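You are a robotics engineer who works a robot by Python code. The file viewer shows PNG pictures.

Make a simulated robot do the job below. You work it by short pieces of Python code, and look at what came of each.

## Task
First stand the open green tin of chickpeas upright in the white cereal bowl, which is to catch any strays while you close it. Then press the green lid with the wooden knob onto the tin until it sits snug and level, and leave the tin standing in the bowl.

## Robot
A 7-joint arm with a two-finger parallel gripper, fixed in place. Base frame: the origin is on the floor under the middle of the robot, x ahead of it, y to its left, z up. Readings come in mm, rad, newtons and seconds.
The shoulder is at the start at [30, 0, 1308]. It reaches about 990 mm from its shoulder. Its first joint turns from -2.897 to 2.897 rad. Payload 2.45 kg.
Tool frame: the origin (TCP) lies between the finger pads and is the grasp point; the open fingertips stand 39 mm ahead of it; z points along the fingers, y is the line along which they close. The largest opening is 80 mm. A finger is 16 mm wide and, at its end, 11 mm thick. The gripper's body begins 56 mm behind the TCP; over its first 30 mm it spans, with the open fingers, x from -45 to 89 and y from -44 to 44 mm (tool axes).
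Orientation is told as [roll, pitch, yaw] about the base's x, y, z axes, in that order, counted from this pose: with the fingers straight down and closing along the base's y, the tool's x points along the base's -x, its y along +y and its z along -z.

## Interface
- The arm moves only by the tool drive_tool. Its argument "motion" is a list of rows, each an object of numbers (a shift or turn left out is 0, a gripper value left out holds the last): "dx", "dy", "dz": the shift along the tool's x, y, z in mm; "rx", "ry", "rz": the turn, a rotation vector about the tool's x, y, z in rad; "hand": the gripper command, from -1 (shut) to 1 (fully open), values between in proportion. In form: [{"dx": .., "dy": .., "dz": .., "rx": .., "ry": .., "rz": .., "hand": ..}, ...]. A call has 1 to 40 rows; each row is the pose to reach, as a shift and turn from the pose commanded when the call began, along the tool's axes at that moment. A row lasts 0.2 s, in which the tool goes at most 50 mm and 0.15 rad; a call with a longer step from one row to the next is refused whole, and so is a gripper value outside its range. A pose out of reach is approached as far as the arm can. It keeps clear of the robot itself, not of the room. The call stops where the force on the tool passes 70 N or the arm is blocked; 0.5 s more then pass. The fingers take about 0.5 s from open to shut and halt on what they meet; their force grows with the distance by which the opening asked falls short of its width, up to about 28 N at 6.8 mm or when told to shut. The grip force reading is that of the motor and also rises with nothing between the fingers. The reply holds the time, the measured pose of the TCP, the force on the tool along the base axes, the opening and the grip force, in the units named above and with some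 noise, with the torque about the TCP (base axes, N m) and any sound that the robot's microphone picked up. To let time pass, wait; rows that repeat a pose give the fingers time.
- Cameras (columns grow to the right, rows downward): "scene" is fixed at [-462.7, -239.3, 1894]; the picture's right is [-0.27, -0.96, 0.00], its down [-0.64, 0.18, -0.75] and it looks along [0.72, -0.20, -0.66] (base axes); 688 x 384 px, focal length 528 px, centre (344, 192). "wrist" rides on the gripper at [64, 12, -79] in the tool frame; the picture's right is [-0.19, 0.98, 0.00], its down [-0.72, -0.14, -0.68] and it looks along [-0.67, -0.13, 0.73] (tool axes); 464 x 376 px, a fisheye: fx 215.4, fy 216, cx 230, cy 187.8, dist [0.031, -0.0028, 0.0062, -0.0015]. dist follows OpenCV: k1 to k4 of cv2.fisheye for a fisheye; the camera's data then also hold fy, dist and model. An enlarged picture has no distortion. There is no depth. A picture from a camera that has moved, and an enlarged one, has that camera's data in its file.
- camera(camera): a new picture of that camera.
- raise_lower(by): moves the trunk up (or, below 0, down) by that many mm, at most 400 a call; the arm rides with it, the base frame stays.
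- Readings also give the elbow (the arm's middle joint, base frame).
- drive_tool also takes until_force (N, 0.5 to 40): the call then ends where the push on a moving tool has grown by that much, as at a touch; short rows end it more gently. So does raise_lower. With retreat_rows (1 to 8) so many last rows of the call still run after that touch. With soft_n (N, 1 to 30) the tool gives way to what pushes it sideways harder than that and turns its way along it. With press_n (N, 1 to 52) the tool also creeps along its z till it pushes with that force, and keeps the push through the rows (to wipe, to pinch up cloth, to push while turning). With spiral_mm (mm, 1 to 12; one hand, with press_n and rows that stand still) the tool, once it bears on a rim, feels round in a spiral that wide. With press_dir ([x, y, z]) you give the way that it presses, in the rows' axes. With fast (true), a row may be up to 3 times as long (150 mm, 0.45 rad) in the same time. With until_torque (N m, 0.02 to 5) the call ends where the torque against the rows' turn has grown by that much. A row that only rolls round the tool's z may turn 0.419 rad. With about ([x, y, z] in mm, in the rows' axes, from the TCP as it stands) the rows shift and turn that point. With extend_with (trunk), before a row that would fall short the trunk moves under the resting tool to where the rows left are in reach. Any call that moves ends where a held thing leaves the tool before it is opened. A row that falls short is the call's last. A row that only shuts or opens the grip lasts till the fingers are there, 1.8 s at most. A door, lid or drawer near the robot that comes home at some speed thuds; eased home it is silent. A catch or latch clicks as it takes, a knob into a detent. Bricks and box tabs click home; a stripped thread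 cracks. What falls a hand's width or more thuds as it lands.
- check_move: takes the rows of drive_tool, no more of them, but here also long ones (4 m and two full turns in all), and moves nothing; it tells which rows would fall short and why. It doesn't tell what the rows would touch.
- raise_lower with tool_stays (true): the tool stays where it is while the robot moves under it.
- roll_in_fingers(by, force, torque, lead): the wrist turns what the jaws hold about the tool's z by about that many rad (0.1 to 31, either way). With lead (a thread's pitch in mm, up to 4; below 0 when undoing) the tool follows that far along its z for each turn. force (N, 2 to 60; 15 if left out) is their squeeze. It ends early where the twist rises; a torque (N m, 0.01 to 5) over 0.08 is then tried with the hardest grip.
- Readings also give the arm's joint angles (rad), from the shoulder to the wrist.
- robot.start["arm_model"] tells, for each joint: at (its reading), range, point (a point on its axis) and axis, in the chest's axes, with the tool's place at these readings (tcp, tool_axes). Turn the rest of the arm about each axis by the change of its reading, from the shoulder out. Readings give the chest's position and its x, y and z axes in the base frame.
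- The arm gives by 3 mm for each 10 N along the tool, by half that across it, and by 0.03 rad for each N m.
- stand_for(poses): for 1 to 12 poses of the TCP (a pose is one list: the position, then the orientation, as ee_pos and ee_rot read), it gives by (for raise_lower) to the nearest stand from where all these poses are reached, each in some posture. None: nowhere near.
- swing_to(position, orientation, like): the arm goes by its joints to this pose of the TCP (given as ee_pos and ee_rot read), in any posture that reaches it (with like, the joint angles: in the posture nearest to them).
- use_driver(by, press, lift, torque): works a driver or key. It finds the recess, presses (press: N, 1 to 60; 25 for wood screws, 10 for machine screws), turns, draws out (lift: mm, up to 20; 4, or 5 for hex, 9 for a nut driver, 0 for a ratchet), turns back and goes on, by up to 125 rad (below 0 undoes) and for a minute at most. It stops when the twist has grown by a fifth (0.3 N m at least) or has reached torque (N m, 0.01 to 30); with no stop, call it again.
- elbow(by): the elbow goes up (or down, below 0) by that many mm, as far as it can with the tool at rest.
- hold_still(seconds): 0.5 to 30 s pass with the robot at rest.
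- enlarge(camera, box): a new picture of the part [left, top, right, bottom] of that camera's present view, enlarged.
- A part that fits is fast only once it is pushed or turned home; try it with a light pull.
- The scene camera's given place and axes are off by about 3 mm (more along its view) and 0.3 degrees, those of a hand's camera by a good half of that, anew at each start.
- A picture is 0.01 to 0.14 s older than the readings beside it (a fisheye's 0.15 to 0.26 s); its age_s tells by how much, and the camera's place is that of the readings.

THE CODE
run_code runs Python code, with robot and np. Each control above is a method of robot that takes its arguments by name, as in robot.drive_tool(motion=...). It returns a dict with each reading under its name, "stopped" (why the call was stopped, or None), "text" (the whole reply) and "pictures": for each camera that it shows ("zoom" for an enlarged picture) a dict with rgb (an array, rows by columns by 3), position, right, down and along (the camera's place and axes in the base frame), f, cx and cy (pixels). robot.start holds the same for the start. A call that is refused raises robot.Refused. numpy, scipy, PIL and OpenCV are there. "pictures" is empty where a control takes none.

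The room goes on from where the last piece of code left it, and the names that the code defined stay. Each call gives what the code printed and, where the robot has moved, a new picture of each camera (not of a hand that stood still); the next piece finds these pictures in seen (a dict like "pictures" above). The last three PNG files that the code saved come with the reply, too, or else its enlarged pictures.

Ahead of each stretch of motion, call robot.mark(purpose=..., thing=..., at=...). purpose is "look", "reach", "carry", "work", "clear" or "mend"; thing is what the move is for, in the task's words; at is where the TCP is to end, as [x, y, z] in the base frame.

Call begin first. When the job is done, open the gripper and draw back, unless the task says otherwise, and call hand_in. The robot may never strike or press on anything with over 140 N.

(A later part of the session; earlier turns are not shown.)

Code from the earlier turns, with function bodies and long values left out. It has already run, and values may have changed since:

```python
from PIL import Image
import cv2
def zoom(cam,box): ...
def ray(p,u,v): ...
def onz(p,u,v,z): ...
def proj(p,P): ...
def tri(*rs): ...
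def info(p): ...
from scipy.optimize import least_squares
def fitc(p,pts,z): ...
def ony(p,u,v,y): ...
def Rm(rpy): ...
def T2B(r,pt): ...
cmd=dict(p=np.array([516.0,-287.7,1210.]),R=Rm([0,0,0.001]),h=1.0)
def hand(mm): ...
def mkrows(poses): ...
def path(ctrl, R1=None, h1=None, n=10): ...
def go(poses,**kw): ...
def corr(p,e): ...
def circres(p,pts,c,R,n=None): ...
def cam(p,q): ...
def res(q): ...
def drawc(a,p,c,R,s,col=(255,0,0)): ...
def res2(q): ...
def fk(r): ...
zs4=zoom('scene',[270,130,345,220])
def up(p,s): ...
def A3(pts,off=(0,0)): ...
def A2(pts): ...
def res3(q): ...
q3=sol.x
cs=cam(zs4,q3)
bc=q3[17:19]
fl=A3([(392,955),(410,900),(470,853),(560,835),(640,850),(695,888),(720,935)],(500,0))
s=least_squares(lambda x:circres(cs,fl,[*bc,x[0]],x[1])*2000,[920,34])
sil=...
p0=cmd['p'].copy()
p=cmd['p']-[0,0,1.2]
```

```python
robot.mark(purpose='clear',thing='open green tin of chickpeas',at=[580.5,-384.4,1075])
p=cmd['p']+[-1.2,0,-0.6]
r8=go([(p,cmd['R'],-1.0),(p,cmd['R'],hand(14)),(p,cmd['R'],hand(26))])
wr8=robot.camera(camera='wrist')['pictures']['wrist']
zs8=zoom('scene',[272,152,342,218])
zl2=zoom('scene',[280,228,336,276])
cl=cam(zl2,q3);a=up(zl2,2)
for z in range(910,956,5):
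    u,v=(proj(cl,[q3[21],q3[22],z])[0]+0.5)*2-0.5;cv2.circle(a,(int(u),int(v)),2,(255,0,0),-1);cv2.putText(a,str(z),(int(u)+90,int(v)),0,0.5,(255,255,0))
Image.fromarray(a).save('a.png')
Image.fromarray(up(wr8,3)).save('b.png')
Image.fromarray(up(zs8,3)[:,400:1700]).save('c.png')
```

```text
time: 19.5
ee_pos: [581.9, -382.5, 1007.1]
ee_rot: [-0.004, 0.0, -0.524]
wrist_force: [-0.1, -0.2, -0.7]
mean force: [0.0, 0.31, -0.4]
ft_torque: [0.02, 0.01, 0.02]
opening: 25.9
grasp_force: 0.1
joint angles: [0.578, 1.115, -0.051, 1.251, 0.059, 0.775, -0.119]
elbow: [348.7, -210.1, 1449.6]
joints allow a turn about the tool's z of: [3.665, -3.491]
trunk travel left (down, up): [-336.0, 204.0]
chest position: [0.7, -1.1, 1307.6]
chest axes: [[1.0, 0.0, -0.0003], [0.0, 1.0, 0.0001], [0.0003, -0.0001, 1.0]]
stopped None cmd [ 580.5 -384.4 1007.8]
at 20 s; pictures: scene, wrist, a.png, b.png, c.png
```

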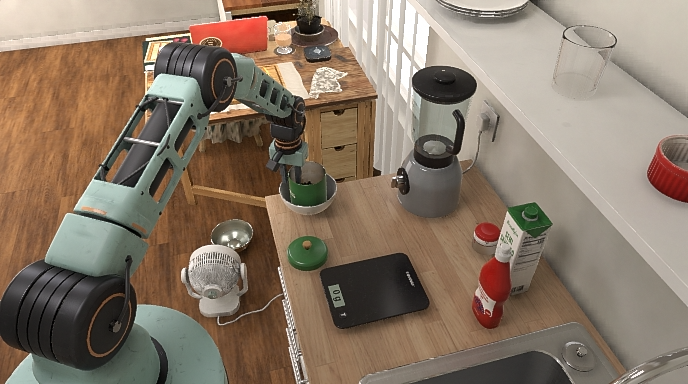

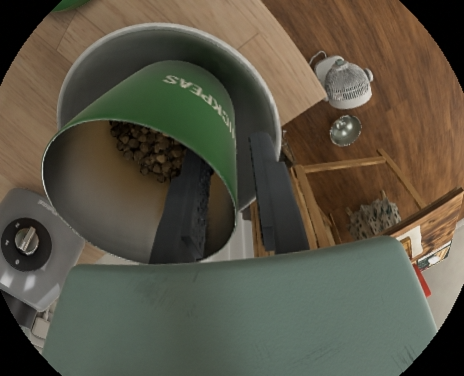

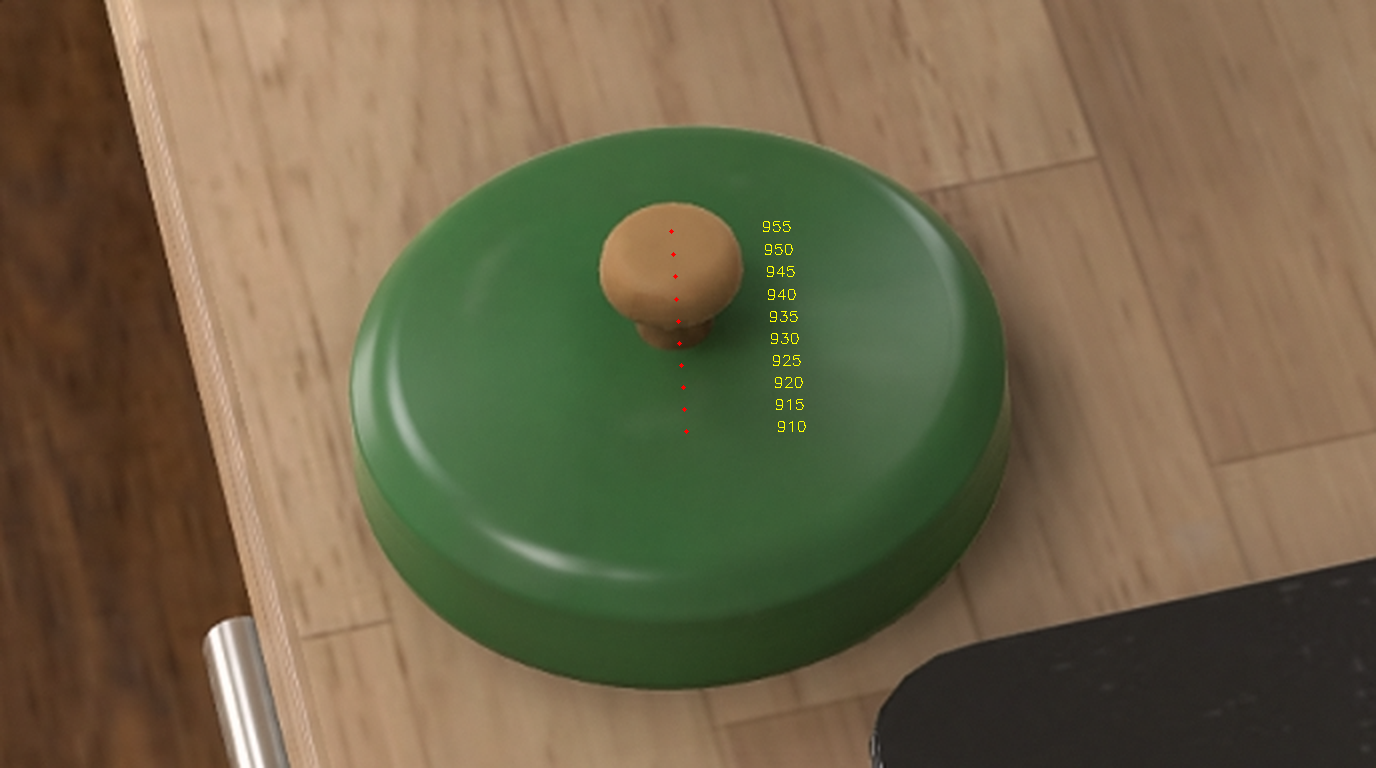

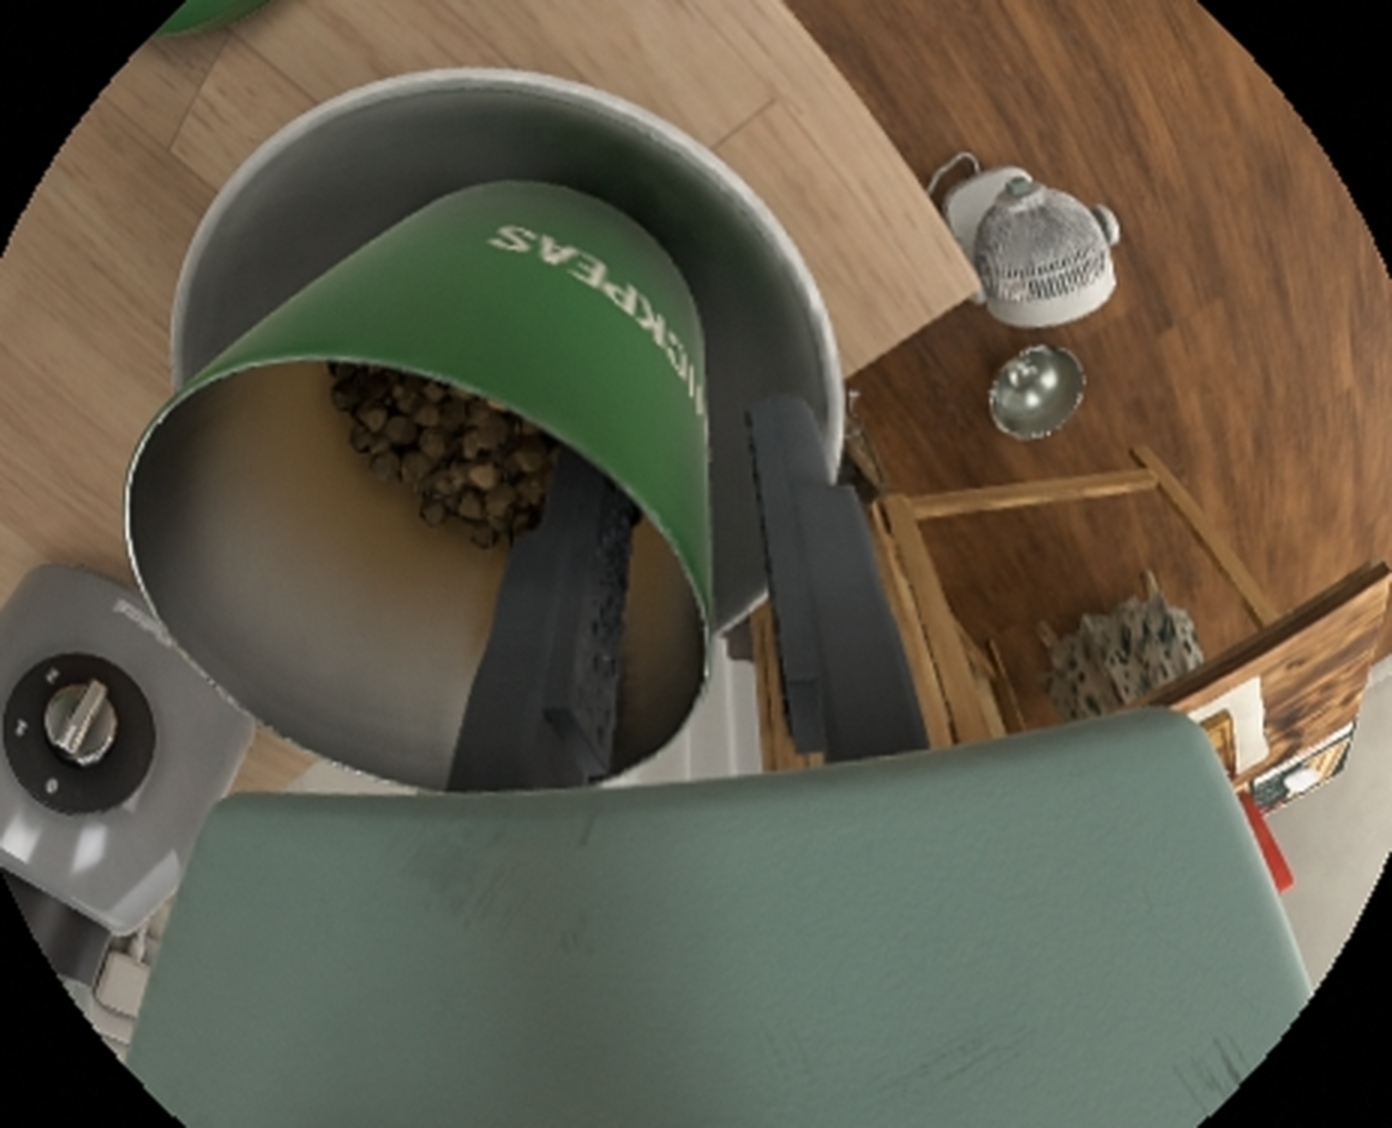

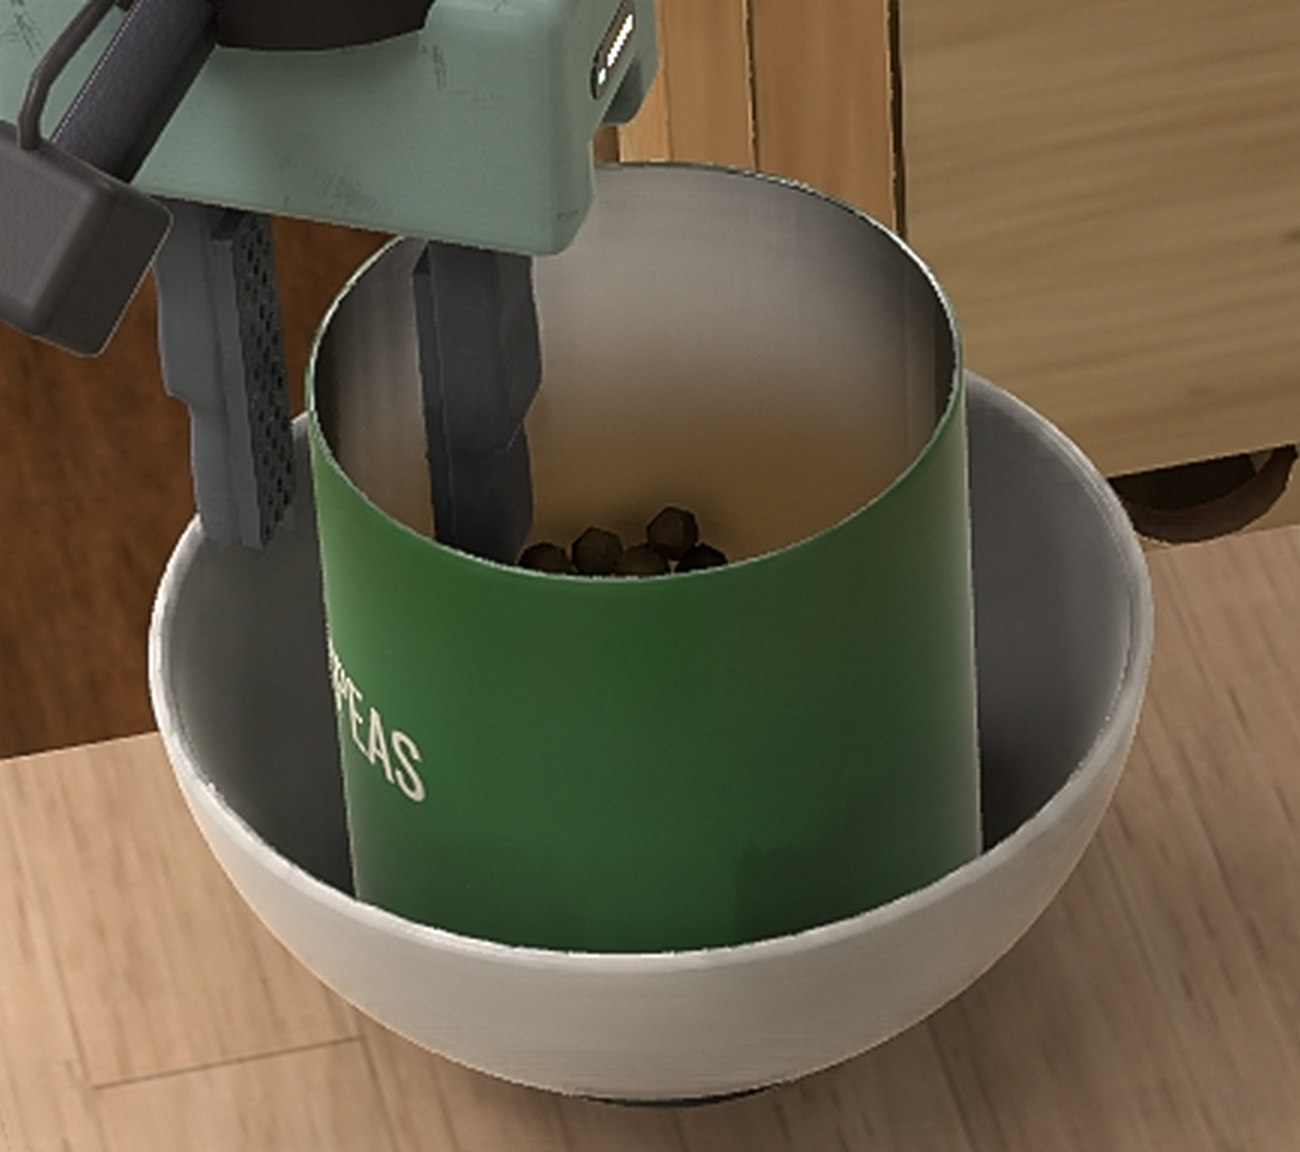

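```python
r9=go(path([[580.5,-384.4,1070]],None,None,n=4))
robot.mark(purpose='reach',thing='green lid with the wooden knob',at=[392,-382,959])
P=path([[500,-382,1090],[400,-382,1090],[391.3,-382.3,1000]],None,hand(38),n=11)
print(np.array([p[0] for p in P]).round())
r10=go(P+[P[-1]])
wr10=robot.camera(camera='wrist')['pictures']['wrist']
wl10=zoom('wrist',[150,50,310,200]);info(wl10)
zs10=zoom('scene',[272,152,342,218])
zl10=zoom('scene',[270,205,342,276])
Image.fromarray(up(wl10,2)).save('a.png')
Image.fromarray(up(wr10,3)).save('b.png')
Image.fromarray(np.hstack([up(zs10,2)[:,280:1120],up(zl10,2)[:,280:1120]])).save('c.png')
```

```text
time: 20.9
ee_pos: [580.6, -384.5, 1068.3]
ee_rot: [-0.004, 0.0, -0.524]
wrist_force: [0.3, -0.3, 0.4]
ft_torque: [0.01, -0.02, 0.02]
opening: 25.9
grasp_force: 0.0
joint angles: [0.578, 1.009, -0.054, 1.286, 0.058, 0.848, -0.12]
elbow: [333.2, -201.7, 1491.8]
joints allow a turn about the tool's z of: [3.665, -3.491]
trunk travel left (down, up): [-336.0, 204.0]
chest position: [0.8, -1.2, 1307.6]
chest axes: [[1.0, 0.0, -0.0004], [0.0, 1.0, 0.0001], [0.0004, -0.0001, 1.0]]
stopped None cmd [ 580.5 -384.4 1070. ]
[[ 575. -384. 1071.]
 [ 561. -384. 1074.]
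 [ 539. -383. 1078.]
 [ 511. -383. 1081.]
 [ 481. -383. 1080.]
 [ 450. -382. 1074.]
 [ 423. -382. 1060.]
 [ 404. -382. 1040.]
 [ 395. -382. 1020.]
 [ 392. -382. 1005.]
 [ 391. -382. 1000.]]
time: 23.6
ee_pos: [389.7, -381.6, 998.4]
ee_rot: [-0.002, -0.007, -0.523]
wrist_force: [-0.3, 0.6, -0.1]
ft_torque: [-0.01, 0.0, 0.03]
opening: 36.0
grasp_force: 0.0
joint angles: [0.791, 0.89, -0.028, 1.848, 0.054, 0.398, -0.335]
elbow: [271.4, -242.7, 1535.2]
joints allow a turn about the tool's z of: [4.189, -3.665]
trunk travel left (down, up): [-336.0, 204.0]
chest position: [0.7, -1.2, 1307.6]
chest axes: [[1.0, 0.0, -0.0003], [0.0, 1.0, 0.0002], [0.0003, -0.0002, 1.0]]
stopped None cmd [ 391.3 -382.3 1000. ]
(464, 464, 3) {'position': array([ 342.4, -338.7, 1078.8]), 'right': array([ 0.656,  0.755, -0.003]), 'down': array([ 0.551, -0.476,  0.685]), 'along': array([ 0.516, -0.451, -0.728]), 'f': 519.0, 'cx': 231.8, 'cy': 415.7, 'age_s': 0.251}
at 24 s; pictures: scene, wrist, a.png, b.png, c.png
```

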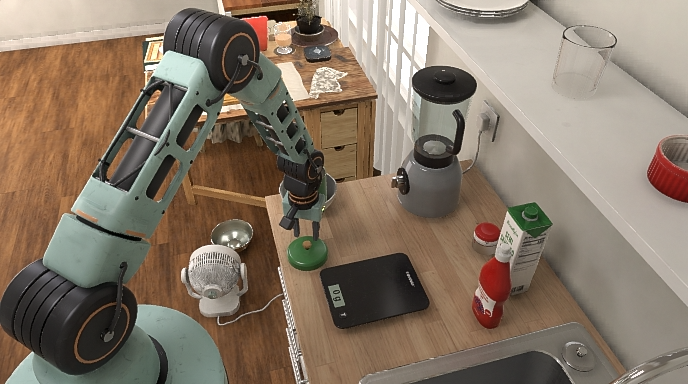

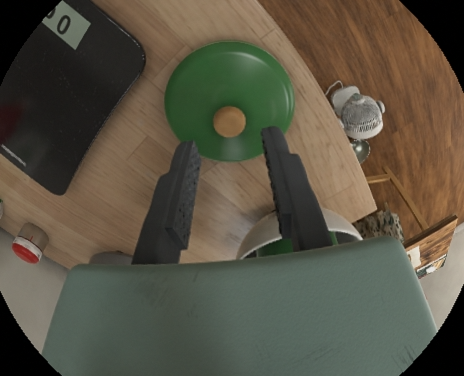

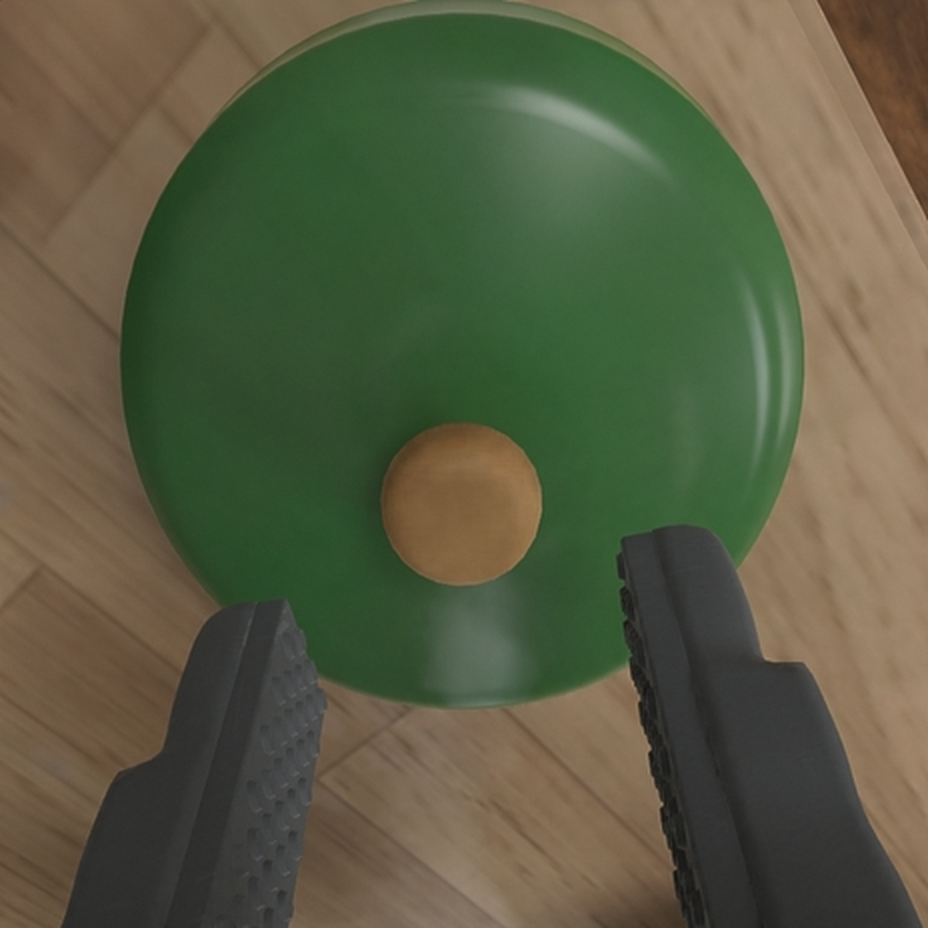

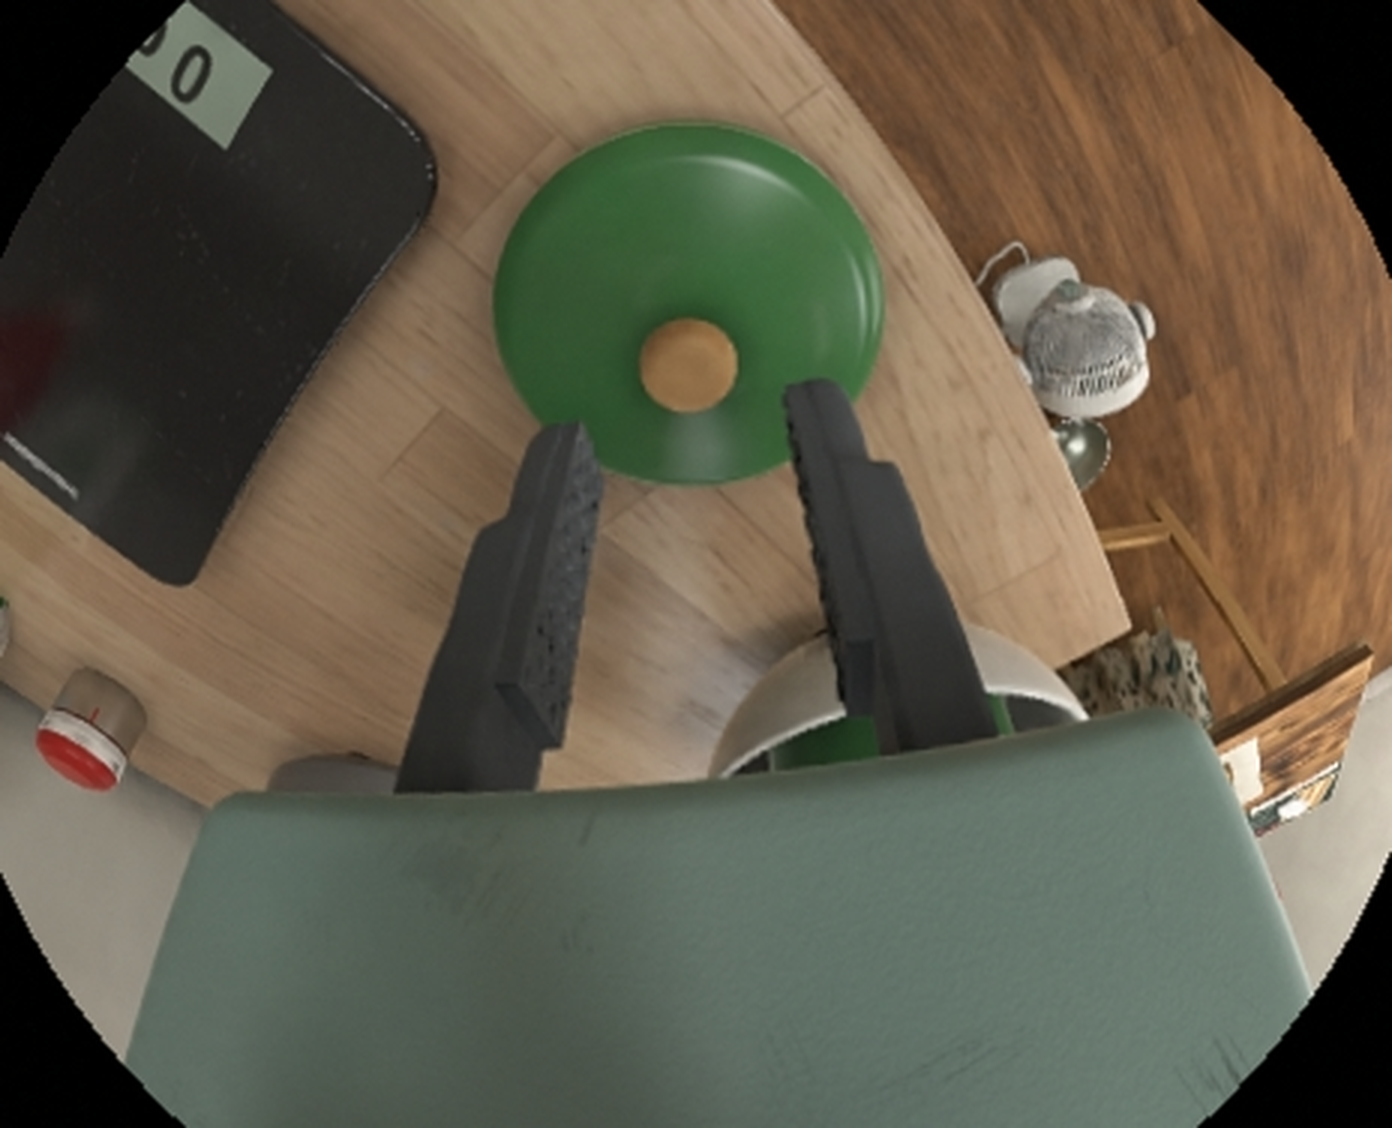

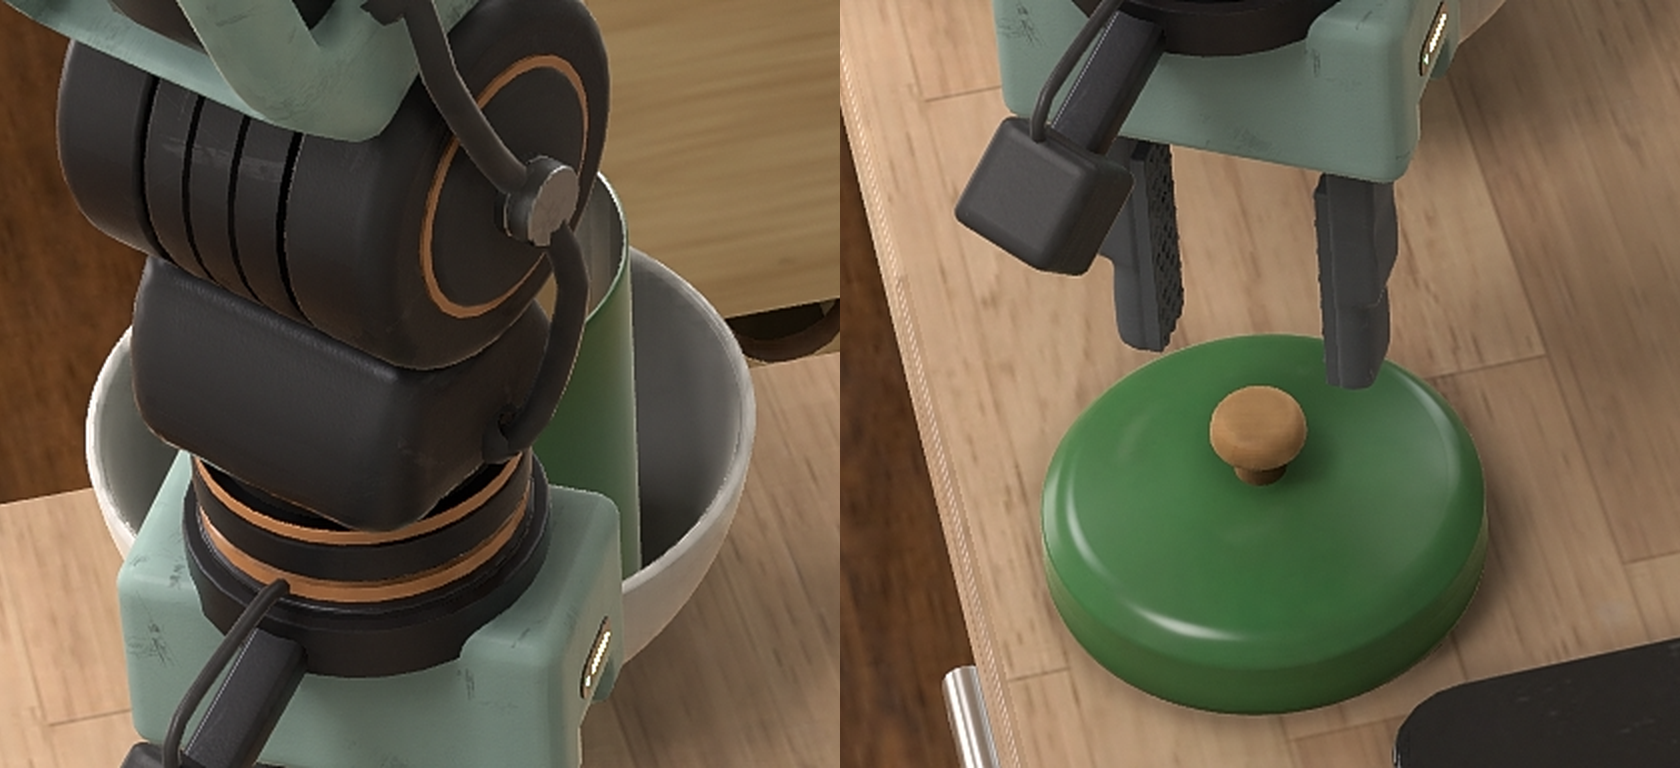

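```python
def toolcam(p,r):
    # calibrated wrist camera expressed in the tool frame
    c=cam(p,q3);R=Rm(r['ee_rot']);t=dict(c)
    t['position']=np.array([64,12,-79.])+R.T@(c['position']-p['position'])
    for k in ('right','down','along'): t[k]=R.T@c[k]
    return t
tc=toolcam(wl10,r10)
lid10=A2([(121,350),(135,260),(175,175),(235,105),(330,42),(460,13),(570,32),(680,92),(760,195),(795,280),(804,360),(792,450),(760,535),(560,693),(470,709),(380,698),(200,585),(155,510),(128,430)])
knob10=A2([(381,503),(400,452),(460,422),(520,447),(542,502),(522,558),(462,586),(403,560)])
for z in (72,75,78,81):print('lid',z,fitc(tc,lid10,z))
for z in (47,50,53,56):print('knob',z,fitc(tc,knob10,z))
print('tips',ony(tc,*A2([(287,600)])[0],-18),ony(tc,*A2([(326,700)])[0],-18),ony(tc,*A2([(621,538)])[0],18))
print('rear',ony(toolcam(wr10,r10),*A3([(517,682)])[0],-18),ony(toolcam(wr10,r10),*A3([(559,747)])[0],-18),ony(toolcam(wr10,r10),*A3([(848,641)])[0],18))
c=cam(wl10,q3);print('world',fitc(c,lid10,922),fitc(c,knob10,948))
cs=cam(zl10,q3)
for uv in ((1163,351),(1327,385)):
    print([onz(cs,(uv[0]-840+280)/2,uv[1]/2,z).round(1) for z in (973,976)])
# standing tin
rim8=A3([(125,510),(135,455),(168,406),(230,368),(310,356),(400,366),(480,392),(560,437),(640,500),(690,570),(709,640),(700,700),(665,748),(400,783),(320,752),(230,695),(165,625),(135,565)])
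base8=A3([(470,191),(520,181),(580,191),(635,222),(675,265),(697,315)])
bowl8=A3([(171,330),(188,245),(235,172),(310,112),(400,76),(490,68),(590,83),(680,122),(755,182),(812,265),(840,350),(844,430),(745,622)])
rim8s=A3([(305,385),(322,320),(375,254),(335,465),(410,531),(510,569),(620,579),(740,563),(850,517),(930,445),(962,360),(942,285),(880,217),(790,178),(670,162)],(400,0))
bowl8s=A3([(148,660),(165,572),(175,765),(1153,620),(1135,535),(1085,455),(1000,385),(1135,715)],(400,0))
def r8f(x):
    cw=corr(cam(wr8,q3),x[:6]);cs=cam(zs8,q3);t=x[6:9];n=np.array([x[9],x[10],1]);b=t-n/np.linalg.norm(n)*98.2;B=[x[11],x[12],q3[20]]
    return np.r_[x[:3]/1.1,x[3:6]/0.0025,circres(cw,rim8,t,47.4,n)/0.005,circres(cw,base8,b,47.68,n)/0.004,circres(cs,rim8s,t,47.68,n)/0.0005,circres(cw,bowl8,B,q3[19])/0.004,circres(cs,bowl8s,B,q3[19])/0.0005]
s8=least_squares(r8f,np.r_[np.zeros(6),560,-423,1028,0,0,560,-423],x_scale='jac');print(s8.x,np.abs(s8.fun).max())
```

```text
lid 72 (array([ 1.8, -0.2, 48.3]), np.float64(0.3))
lid 75 (array([ 0.6, -0.5, 49.3]), np.float64(0.31))
lid 78 (array([-0.5, -0.7, 50.3]), np.float64(0.31))
lid 81 (array([-1.7, -1. , 51.3]), np.float64(0.32))
knob 47 (array([ 2.7,  0.1, 10.6]), np.float64(0.42))
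knob 50 (array([ 1.3, -0.2, 10.8]), np.float64(0.43))
knob 53 (array([-0. , -0.5, 11.1]), np.float64(0.44))
knob 56 (array([-1.4, -0.8, 11.3]), np.float64(0.45))
tips [  7.721 -18.     21.99 ] [ -6.775 -18.     23.44 ] [ 9.408 18.    19.568]
rear [  8.139 -18.    -34.851] [ -5.833 -18.    -34.902] [ 13.235  18.    -38.672]
world (array([ 392.9, -382.9,   50.5]), np.float64(0.27)) (array([ 392.1, -382. ,   11. ]), np.float64(0.46))
[array([ 397.2, -362.4,  973. ]), array([ 394.4, -362. ,  976. ])]
[array([ 377.7, -394.7,  973. ]), array([ 374.9, -394.2,  976. ])]
[   0.511    2.054   -0.322   -0.001   -0.      -0.001  560.521 -423.445 1027.76    -0.       0.005  560.719 -423.124] 1.920446373660881
at 24 s; pictures: none, as the robot has not moved
```

```python
P=path([[391.5,-382.5,958.3]],None,hand(32),n=5)
r11=go(P+[P[-1],(P[-1][0],P[-1][1],-1.0)])
wr11=robot.camera(camera='wrist')['pictures']['wrist']
wl11=zoom('wrist',[130,50,330,225]);info(wl11)
zl11=zoom('scene',[270,210,342,276])
Image.fromarray(up(wl11,2)).save('a.png')
Image.fromarray(up(zl11,2)).save('c.png')
```

```text
time: 25.6
ee_pos: [391.9, -381.5, 959.5]
ee_rot: [0.0, -0.005, -0.523]
wrist_force: [0.1, 0.3, -0.1]
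mean force: [0.47, 0.27, 1.51]
ft_torque: [0.03, 0.02, -0.02]
opening: 20.8
grasp_force: 27.7
joint angles: [0.792, 0.981, -0.024, 1.81, 0.056, 0.347, -0.335]
elbow: [280.9, -257.4, 1499.3]
joints allow a turn about the tool's z of: [4.189, -3.665]
trunk travel left (down, up): [-336.0, 204.0]
chest position: [0.7, -1.1, 1307.6]
chest axes: [[1.0, 0.0, -0.0003], [0.0, 1.0, 0.0001], [0.0003, -0.0001, 1.0]]
stopped None cmd [ 391.5 -382.5  958.3]
(464, 464, 3) {'position': array([ 343.3, -339.4, 1037.4]), 'right': array([0.656, 0.754, 0.001]), 'down': array([ 0.55 , -0.479,  0.685]), 'along': array([ 0.517, -0.449, -0.729]), 'f': 403.0, 'cx': 231.8, 'cy': 353.7, 'age_s': 0.234}
at 26 s; pictures: scene, wrist, a.png, c.png
```

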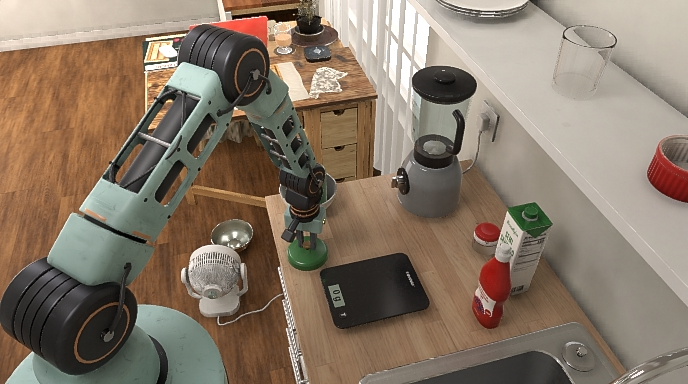

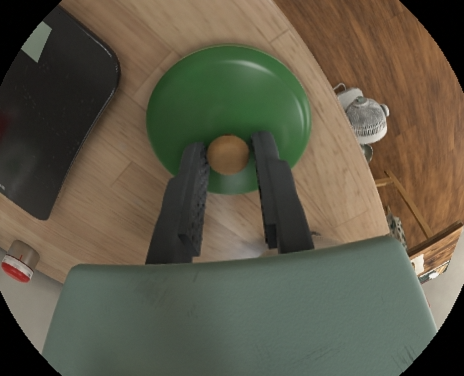

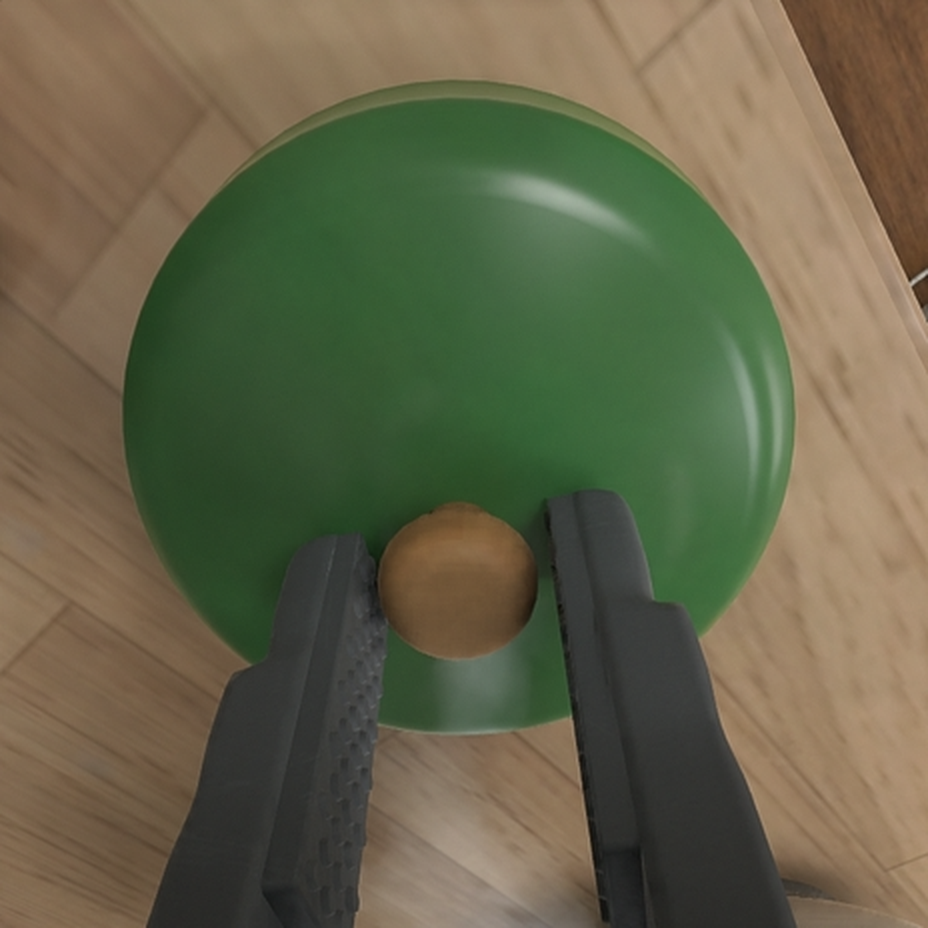

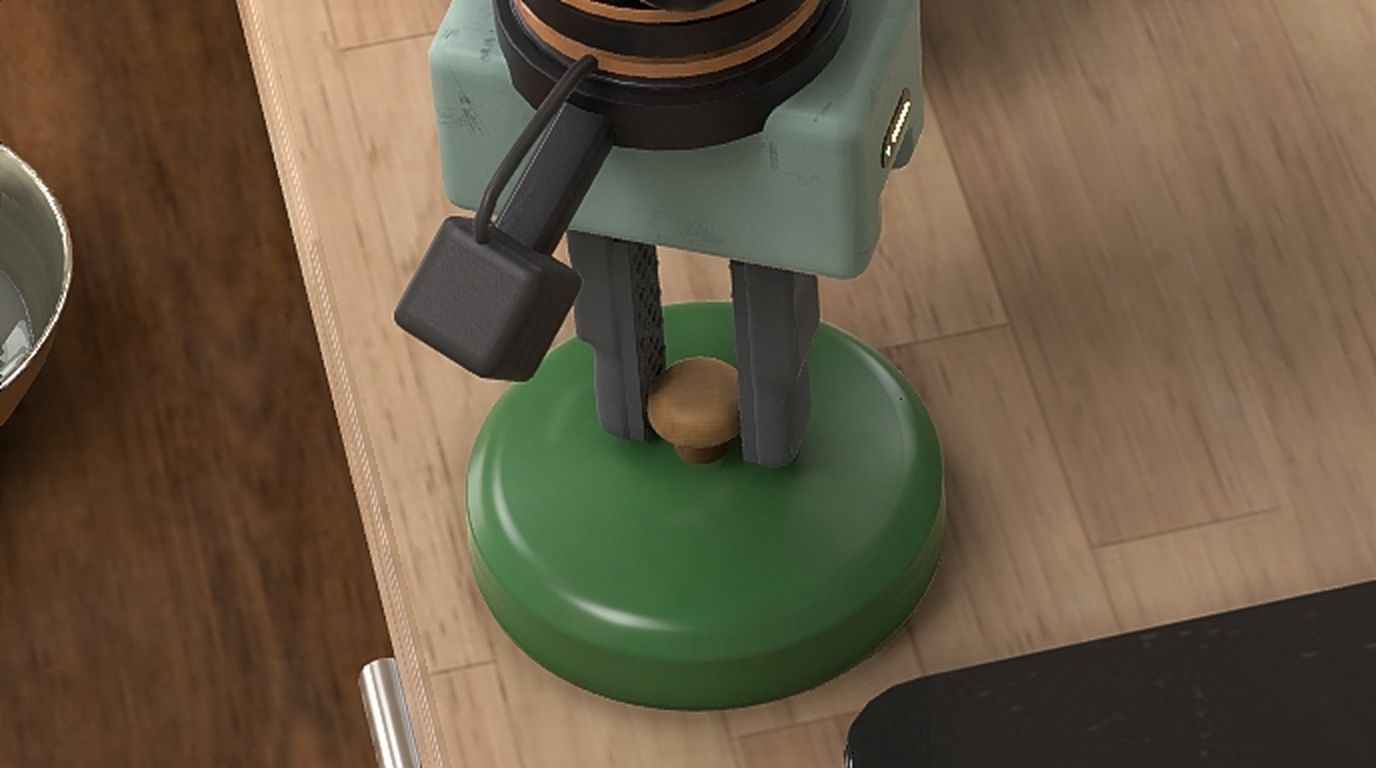

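```python
robot.mark(purpose='carry',thing='green lid with the wooden knob',at=[560,-423.5,1077])
P=path([[391.5,-382.5,1090],[400,-385,1140],[520,-414,1125],[559.3,-423.8,1093]],None,-1.0,n=14)
print(np.array([[*p[0],np.hypot(p[0][0]-560.5,p[0][1]+423.4)-98,p[0][2]-49-1028] for p in P]).round())
r12=go(P+[P[-1]]*2)
wr12=robot.camera(camera='wrist')['pictures']['wrist']
wl12=zoom('wrist',[130,50,330,225])
wb12=zoom('wrist',[130,10,330,200])
zs12=zoom('scene',[272,135,342,205])
Image.fromarray(up(wl12,2)).save('a.png')
Image.fromarray(up(wb12,2)).save('b.png')
Image.fromarray(up(zs12,3)[:,400:1700]).save('c.png')
```

```text
[[ 392. -383.  963.   76. -114.]
 [ 392. -383.  975.   76. -102.]
 [ 392. -383.  994.   75.  -83.]
 [ 393. -383. 1018.   74.  -59.]
 [ 396. -384. 1045.   71.  -32.]
 [ 405. -386. 1074.   62.   -3.]
 [ 423. -390. 1100.   44.   23.]
 [ 450. -397. 1114.   16.   37.]
 [ 479. -404. 1118.  -15.   41.]
 [ 506. -411. 1115.  -42.   38.]
 [ 529. -416. 1109.  -66.   32.]
 [ 546. -420. 1102.  -83.   25.]
 [ 556. -423. 1096.  -93.   19.]
 [ 559. -424. 1093.  -97.   16.]]
time: 28.9
ee_pos: [560.3, -422.8, 1093.8]
ee_rot: [-0.002, 0.001, -0.522]
wrist_force: [-0.3, -0.2, -0.8]
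mean force: [0.23, -0.36, -1.06]
ft_torque: [-0.01, 0.03, -0.06]
opening: 20.8
grasp_force: 28.0
joint angles: [0.644, 0.986, -0.052, 1.255, 0.052, 0.902, -0.183]
elbow: [316.6, -217.1, 1501.0]
joints allow a turn about the tool's z of: [3.665, -3.316]
trunk travel left (down, up): [-336.0, 204.0]
chest position: [0.7, -1.2, 1307.6]
chest axes: [[1.0, 0.0, -0.0003], [0.0, 1.0, 0.0001], [0.0003, -0.0001, 1.0]]
stopped None cmd [ 559.3 -423.8 1093. ]
at 29 s; pictures: scene, wrist, a.png, b.png, c.png
```

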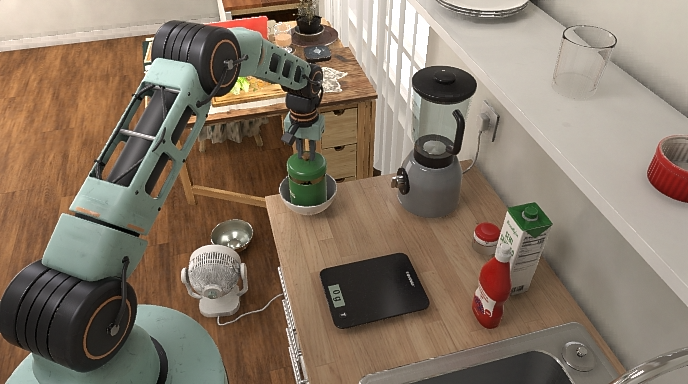

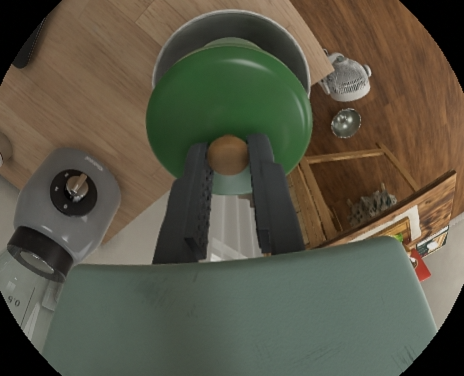

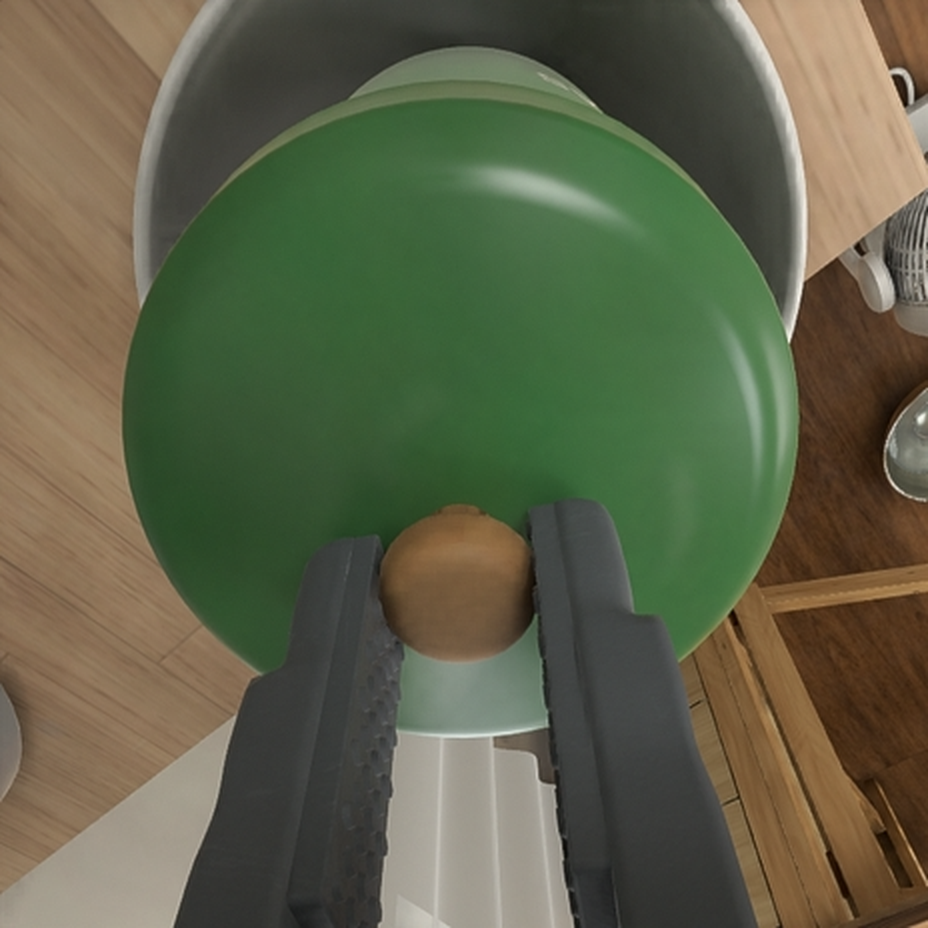

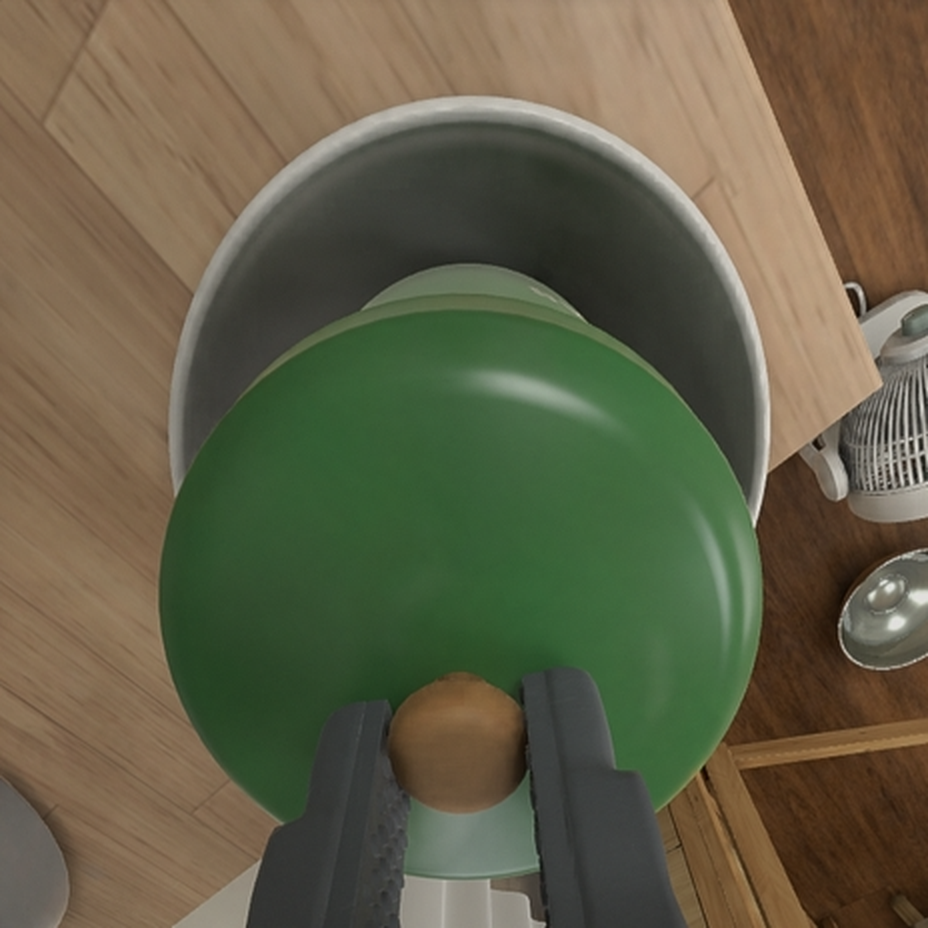

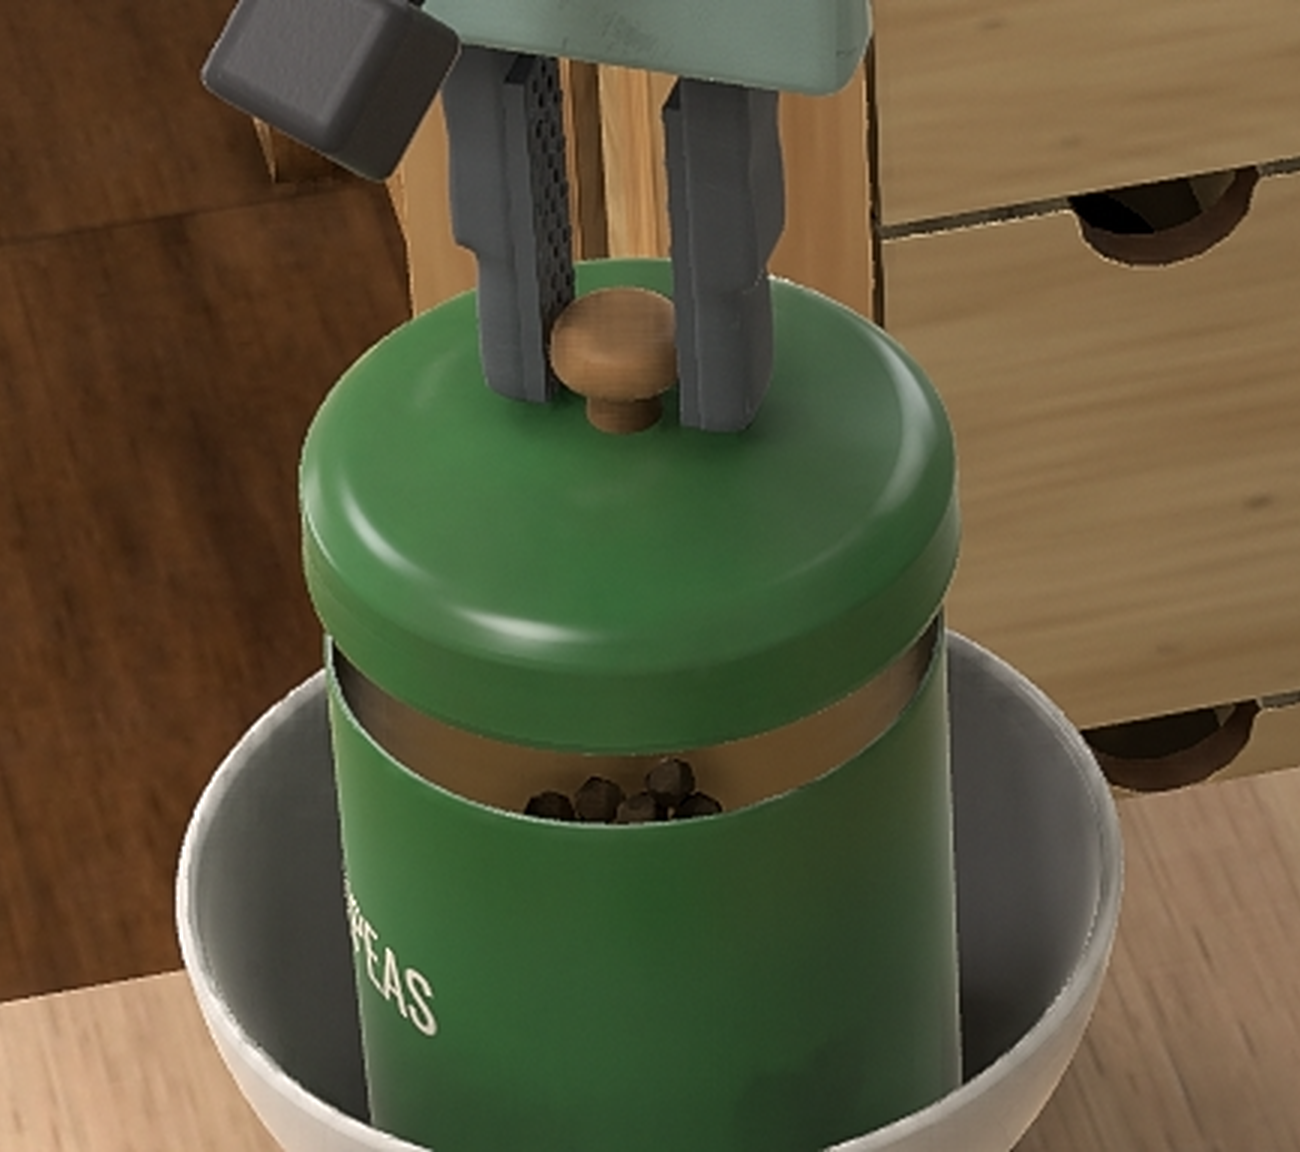

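```python
lb12s=A3([(306,580),(330,635),(390,696),(490,739),(620,755),(750,738),(860,690),(925,630),(955,570)],(400,0))
rim12s=A3([(327,665),(345,720),(410,779),(510,816),(620,827),(740,812),(850,763),(920,695),(944,630)],(400,0))
lb12w=A2([(260,152),(320,112),(390,87),(460,80),(540,91),(610,118),(670,160)])
ls12w=A2([(122,420),(135,320),(175,240),(798,420),(785,320),(745,240),(780,530),(730,615),(470,736),(150,545),(200,625),(460,98),(330,122),(590,122)])
tb12w=A2([(380,72),(420,52),(470,46),(520,54),(565,78)])
bw12w=A2([(168,420),(183,320),(230,225),(300,155),(380,111),(470,96),(560,110),(645,157),(710,225),(755,320),(771,420),(762,495)])
def f12(x):
    cs=cam(zs12,q3);cw=corr(cam(wl12,q3),x[:6]);cb=corr(cam(wb12,q3),x[:6])
    L=x[6:9];n=np.array([x[9],x[10],1]);n/=np.linalg.norm(n);RL=x[11];hs=x[12];T=x[13:16]
    return np.r_[x[:3]/1.1,x[3:6]/0.0025,circres(cs,lb12s,L,RL,n)/0.0004,circres(cw,lb12w,L,RL,n)/0.003,circres(cw,ls12w,L+n*hs,RL,n)/0.003,
      (proj(cs,L+n*38)[0]-A3([(622,344)],(400,0))[0])/cs['f']/0.0004,(proj(cw,L+n*38)[0]-A2([(460,585)])[0])/cw['f']/0.004,
      circres(cs,rim12s,T,47.68)/0.0004,(T-s8.x[6:9])/0.5,circres(cw,tb12w,[560.5,-423.6,929.6],47.68)/0.004,circres(cb,bw12w,[560.7,-423.2,q3[20]],q3[19])/0.003]
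s12=least_squares(f12,np.r_[np.zeros(6),560,-423,1044,0,0,50.2,13,560.5,-423.4,1027.8],x_scale='jac');print(s12.x,s12.fun.round(1))
print(np.sqrt(np.diag(np.linalg.inv(s12.jac.T@s12.jac))))
print('tin-lid',s12.x[13:16]-s12.x[6:9])
```

```text
[  -0.856    1.606   -1.973    0.       0.001    0.001  558.747 -423.242 1045.258    0.004   -0.003   50.121   16.282  560.331 -422.998 1027.501] [-0.8  1.5 -1.8  0.1  0.2  0.3 -0.1 -0.7 -0.  -0.1 -0.1  0.3  0.3 -0.   0.1 -0.   0.3  0.4  0.1 -0.2  0.1  0.1 -1.   0.   0.2 -1.2  0.3  0.7  0.2
  0.4 -0.1 -0.4  1.  -0.2 -0.4  0.1 -0.6  0.8 -0.4  0.7 -0.   1.3  1.  -0.1 -0.5 -0.1 -0.2  0.2  0.8 -0.4  0.9 -0.5  0.3  0.6  0.2  0.4  0.3  0.
  0.4  0.1 -0.9 -0.3 -0.4 -0.  -0.3  0.1 -0.2  0.1 -0.8]
[0.44  0.489 0.447 0.002 0.002 0.002 0.381 0.258 0.419 0.008 0.007 0.274 0.726 0.396 0.238 0.369]
tin-lid [  1.584   0.244 -17.757]
at 29 s; pictures: none, as the robot has not moved
```

```python
robot.mark(purpose='carry',thing='green lid with the wooden knob',at=[560.6,-423.7,1070])
R=cmd['R']
zs_=[1089,1084.5,1080.5,1077.5]+list(np.arange(1075.7,1058,-1.6))
P=[(np.array([559.3+1.3*min(1,(i+1)/2),-423.7,z]),R,-1.0) for i,z in enumerate(zs_)]
r13=go(P,until_force=4)
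wl13=zoom('wrist',[130,50,330,225])
zs13=zoom('scene',[272,135,342,205])
Image.fromarray(up(wl13,2)).save('a.png')
Image.fromarray(up(zs13,3)[:,400:1700]).save('c.png')
```

```text
time: 32.4
ee_pos: [562.3, -424.0, 1063.6]
ee_rot: [-0.004, 0.003, -0.522]
wrist_force: [-1.6, -0.7, -0.4]
ft_torque: [-0.05, 0.12, -0.04]
opening: 20.8
grasp_force: 28.1
joint angles: [0.641, 1.035, -0.054, 1.244, 0.052, 0.864, -0.18]
elbow: [324.6, -224.8, 1478.5]
joints allow a turn about the tool's z of: [3.665, -3.316]
trunk travel left (down, up): [-336.0, 204.0]
chest position: [0.6, -1.2, 1307.6]
chest axes: [[1.0, 0.0, -0.0002], [0.0, 1.0, 0.0002], [0.0002, -0.0002, 1.0]]
heard: snap
stopped in row 15: the force on the tool changed by as much as was asked; the commanded pose now lies on the row's line, as far along as the tool got
stopped stopped in row 15: the force on the tool changed by as much as was asked; the commanded pose now lies on the row's line, as far along as the tool got cmd [ 560.6 -423.7 1058.1]
at 32 s; pictures: scene, wrist, a.png, c.png
```

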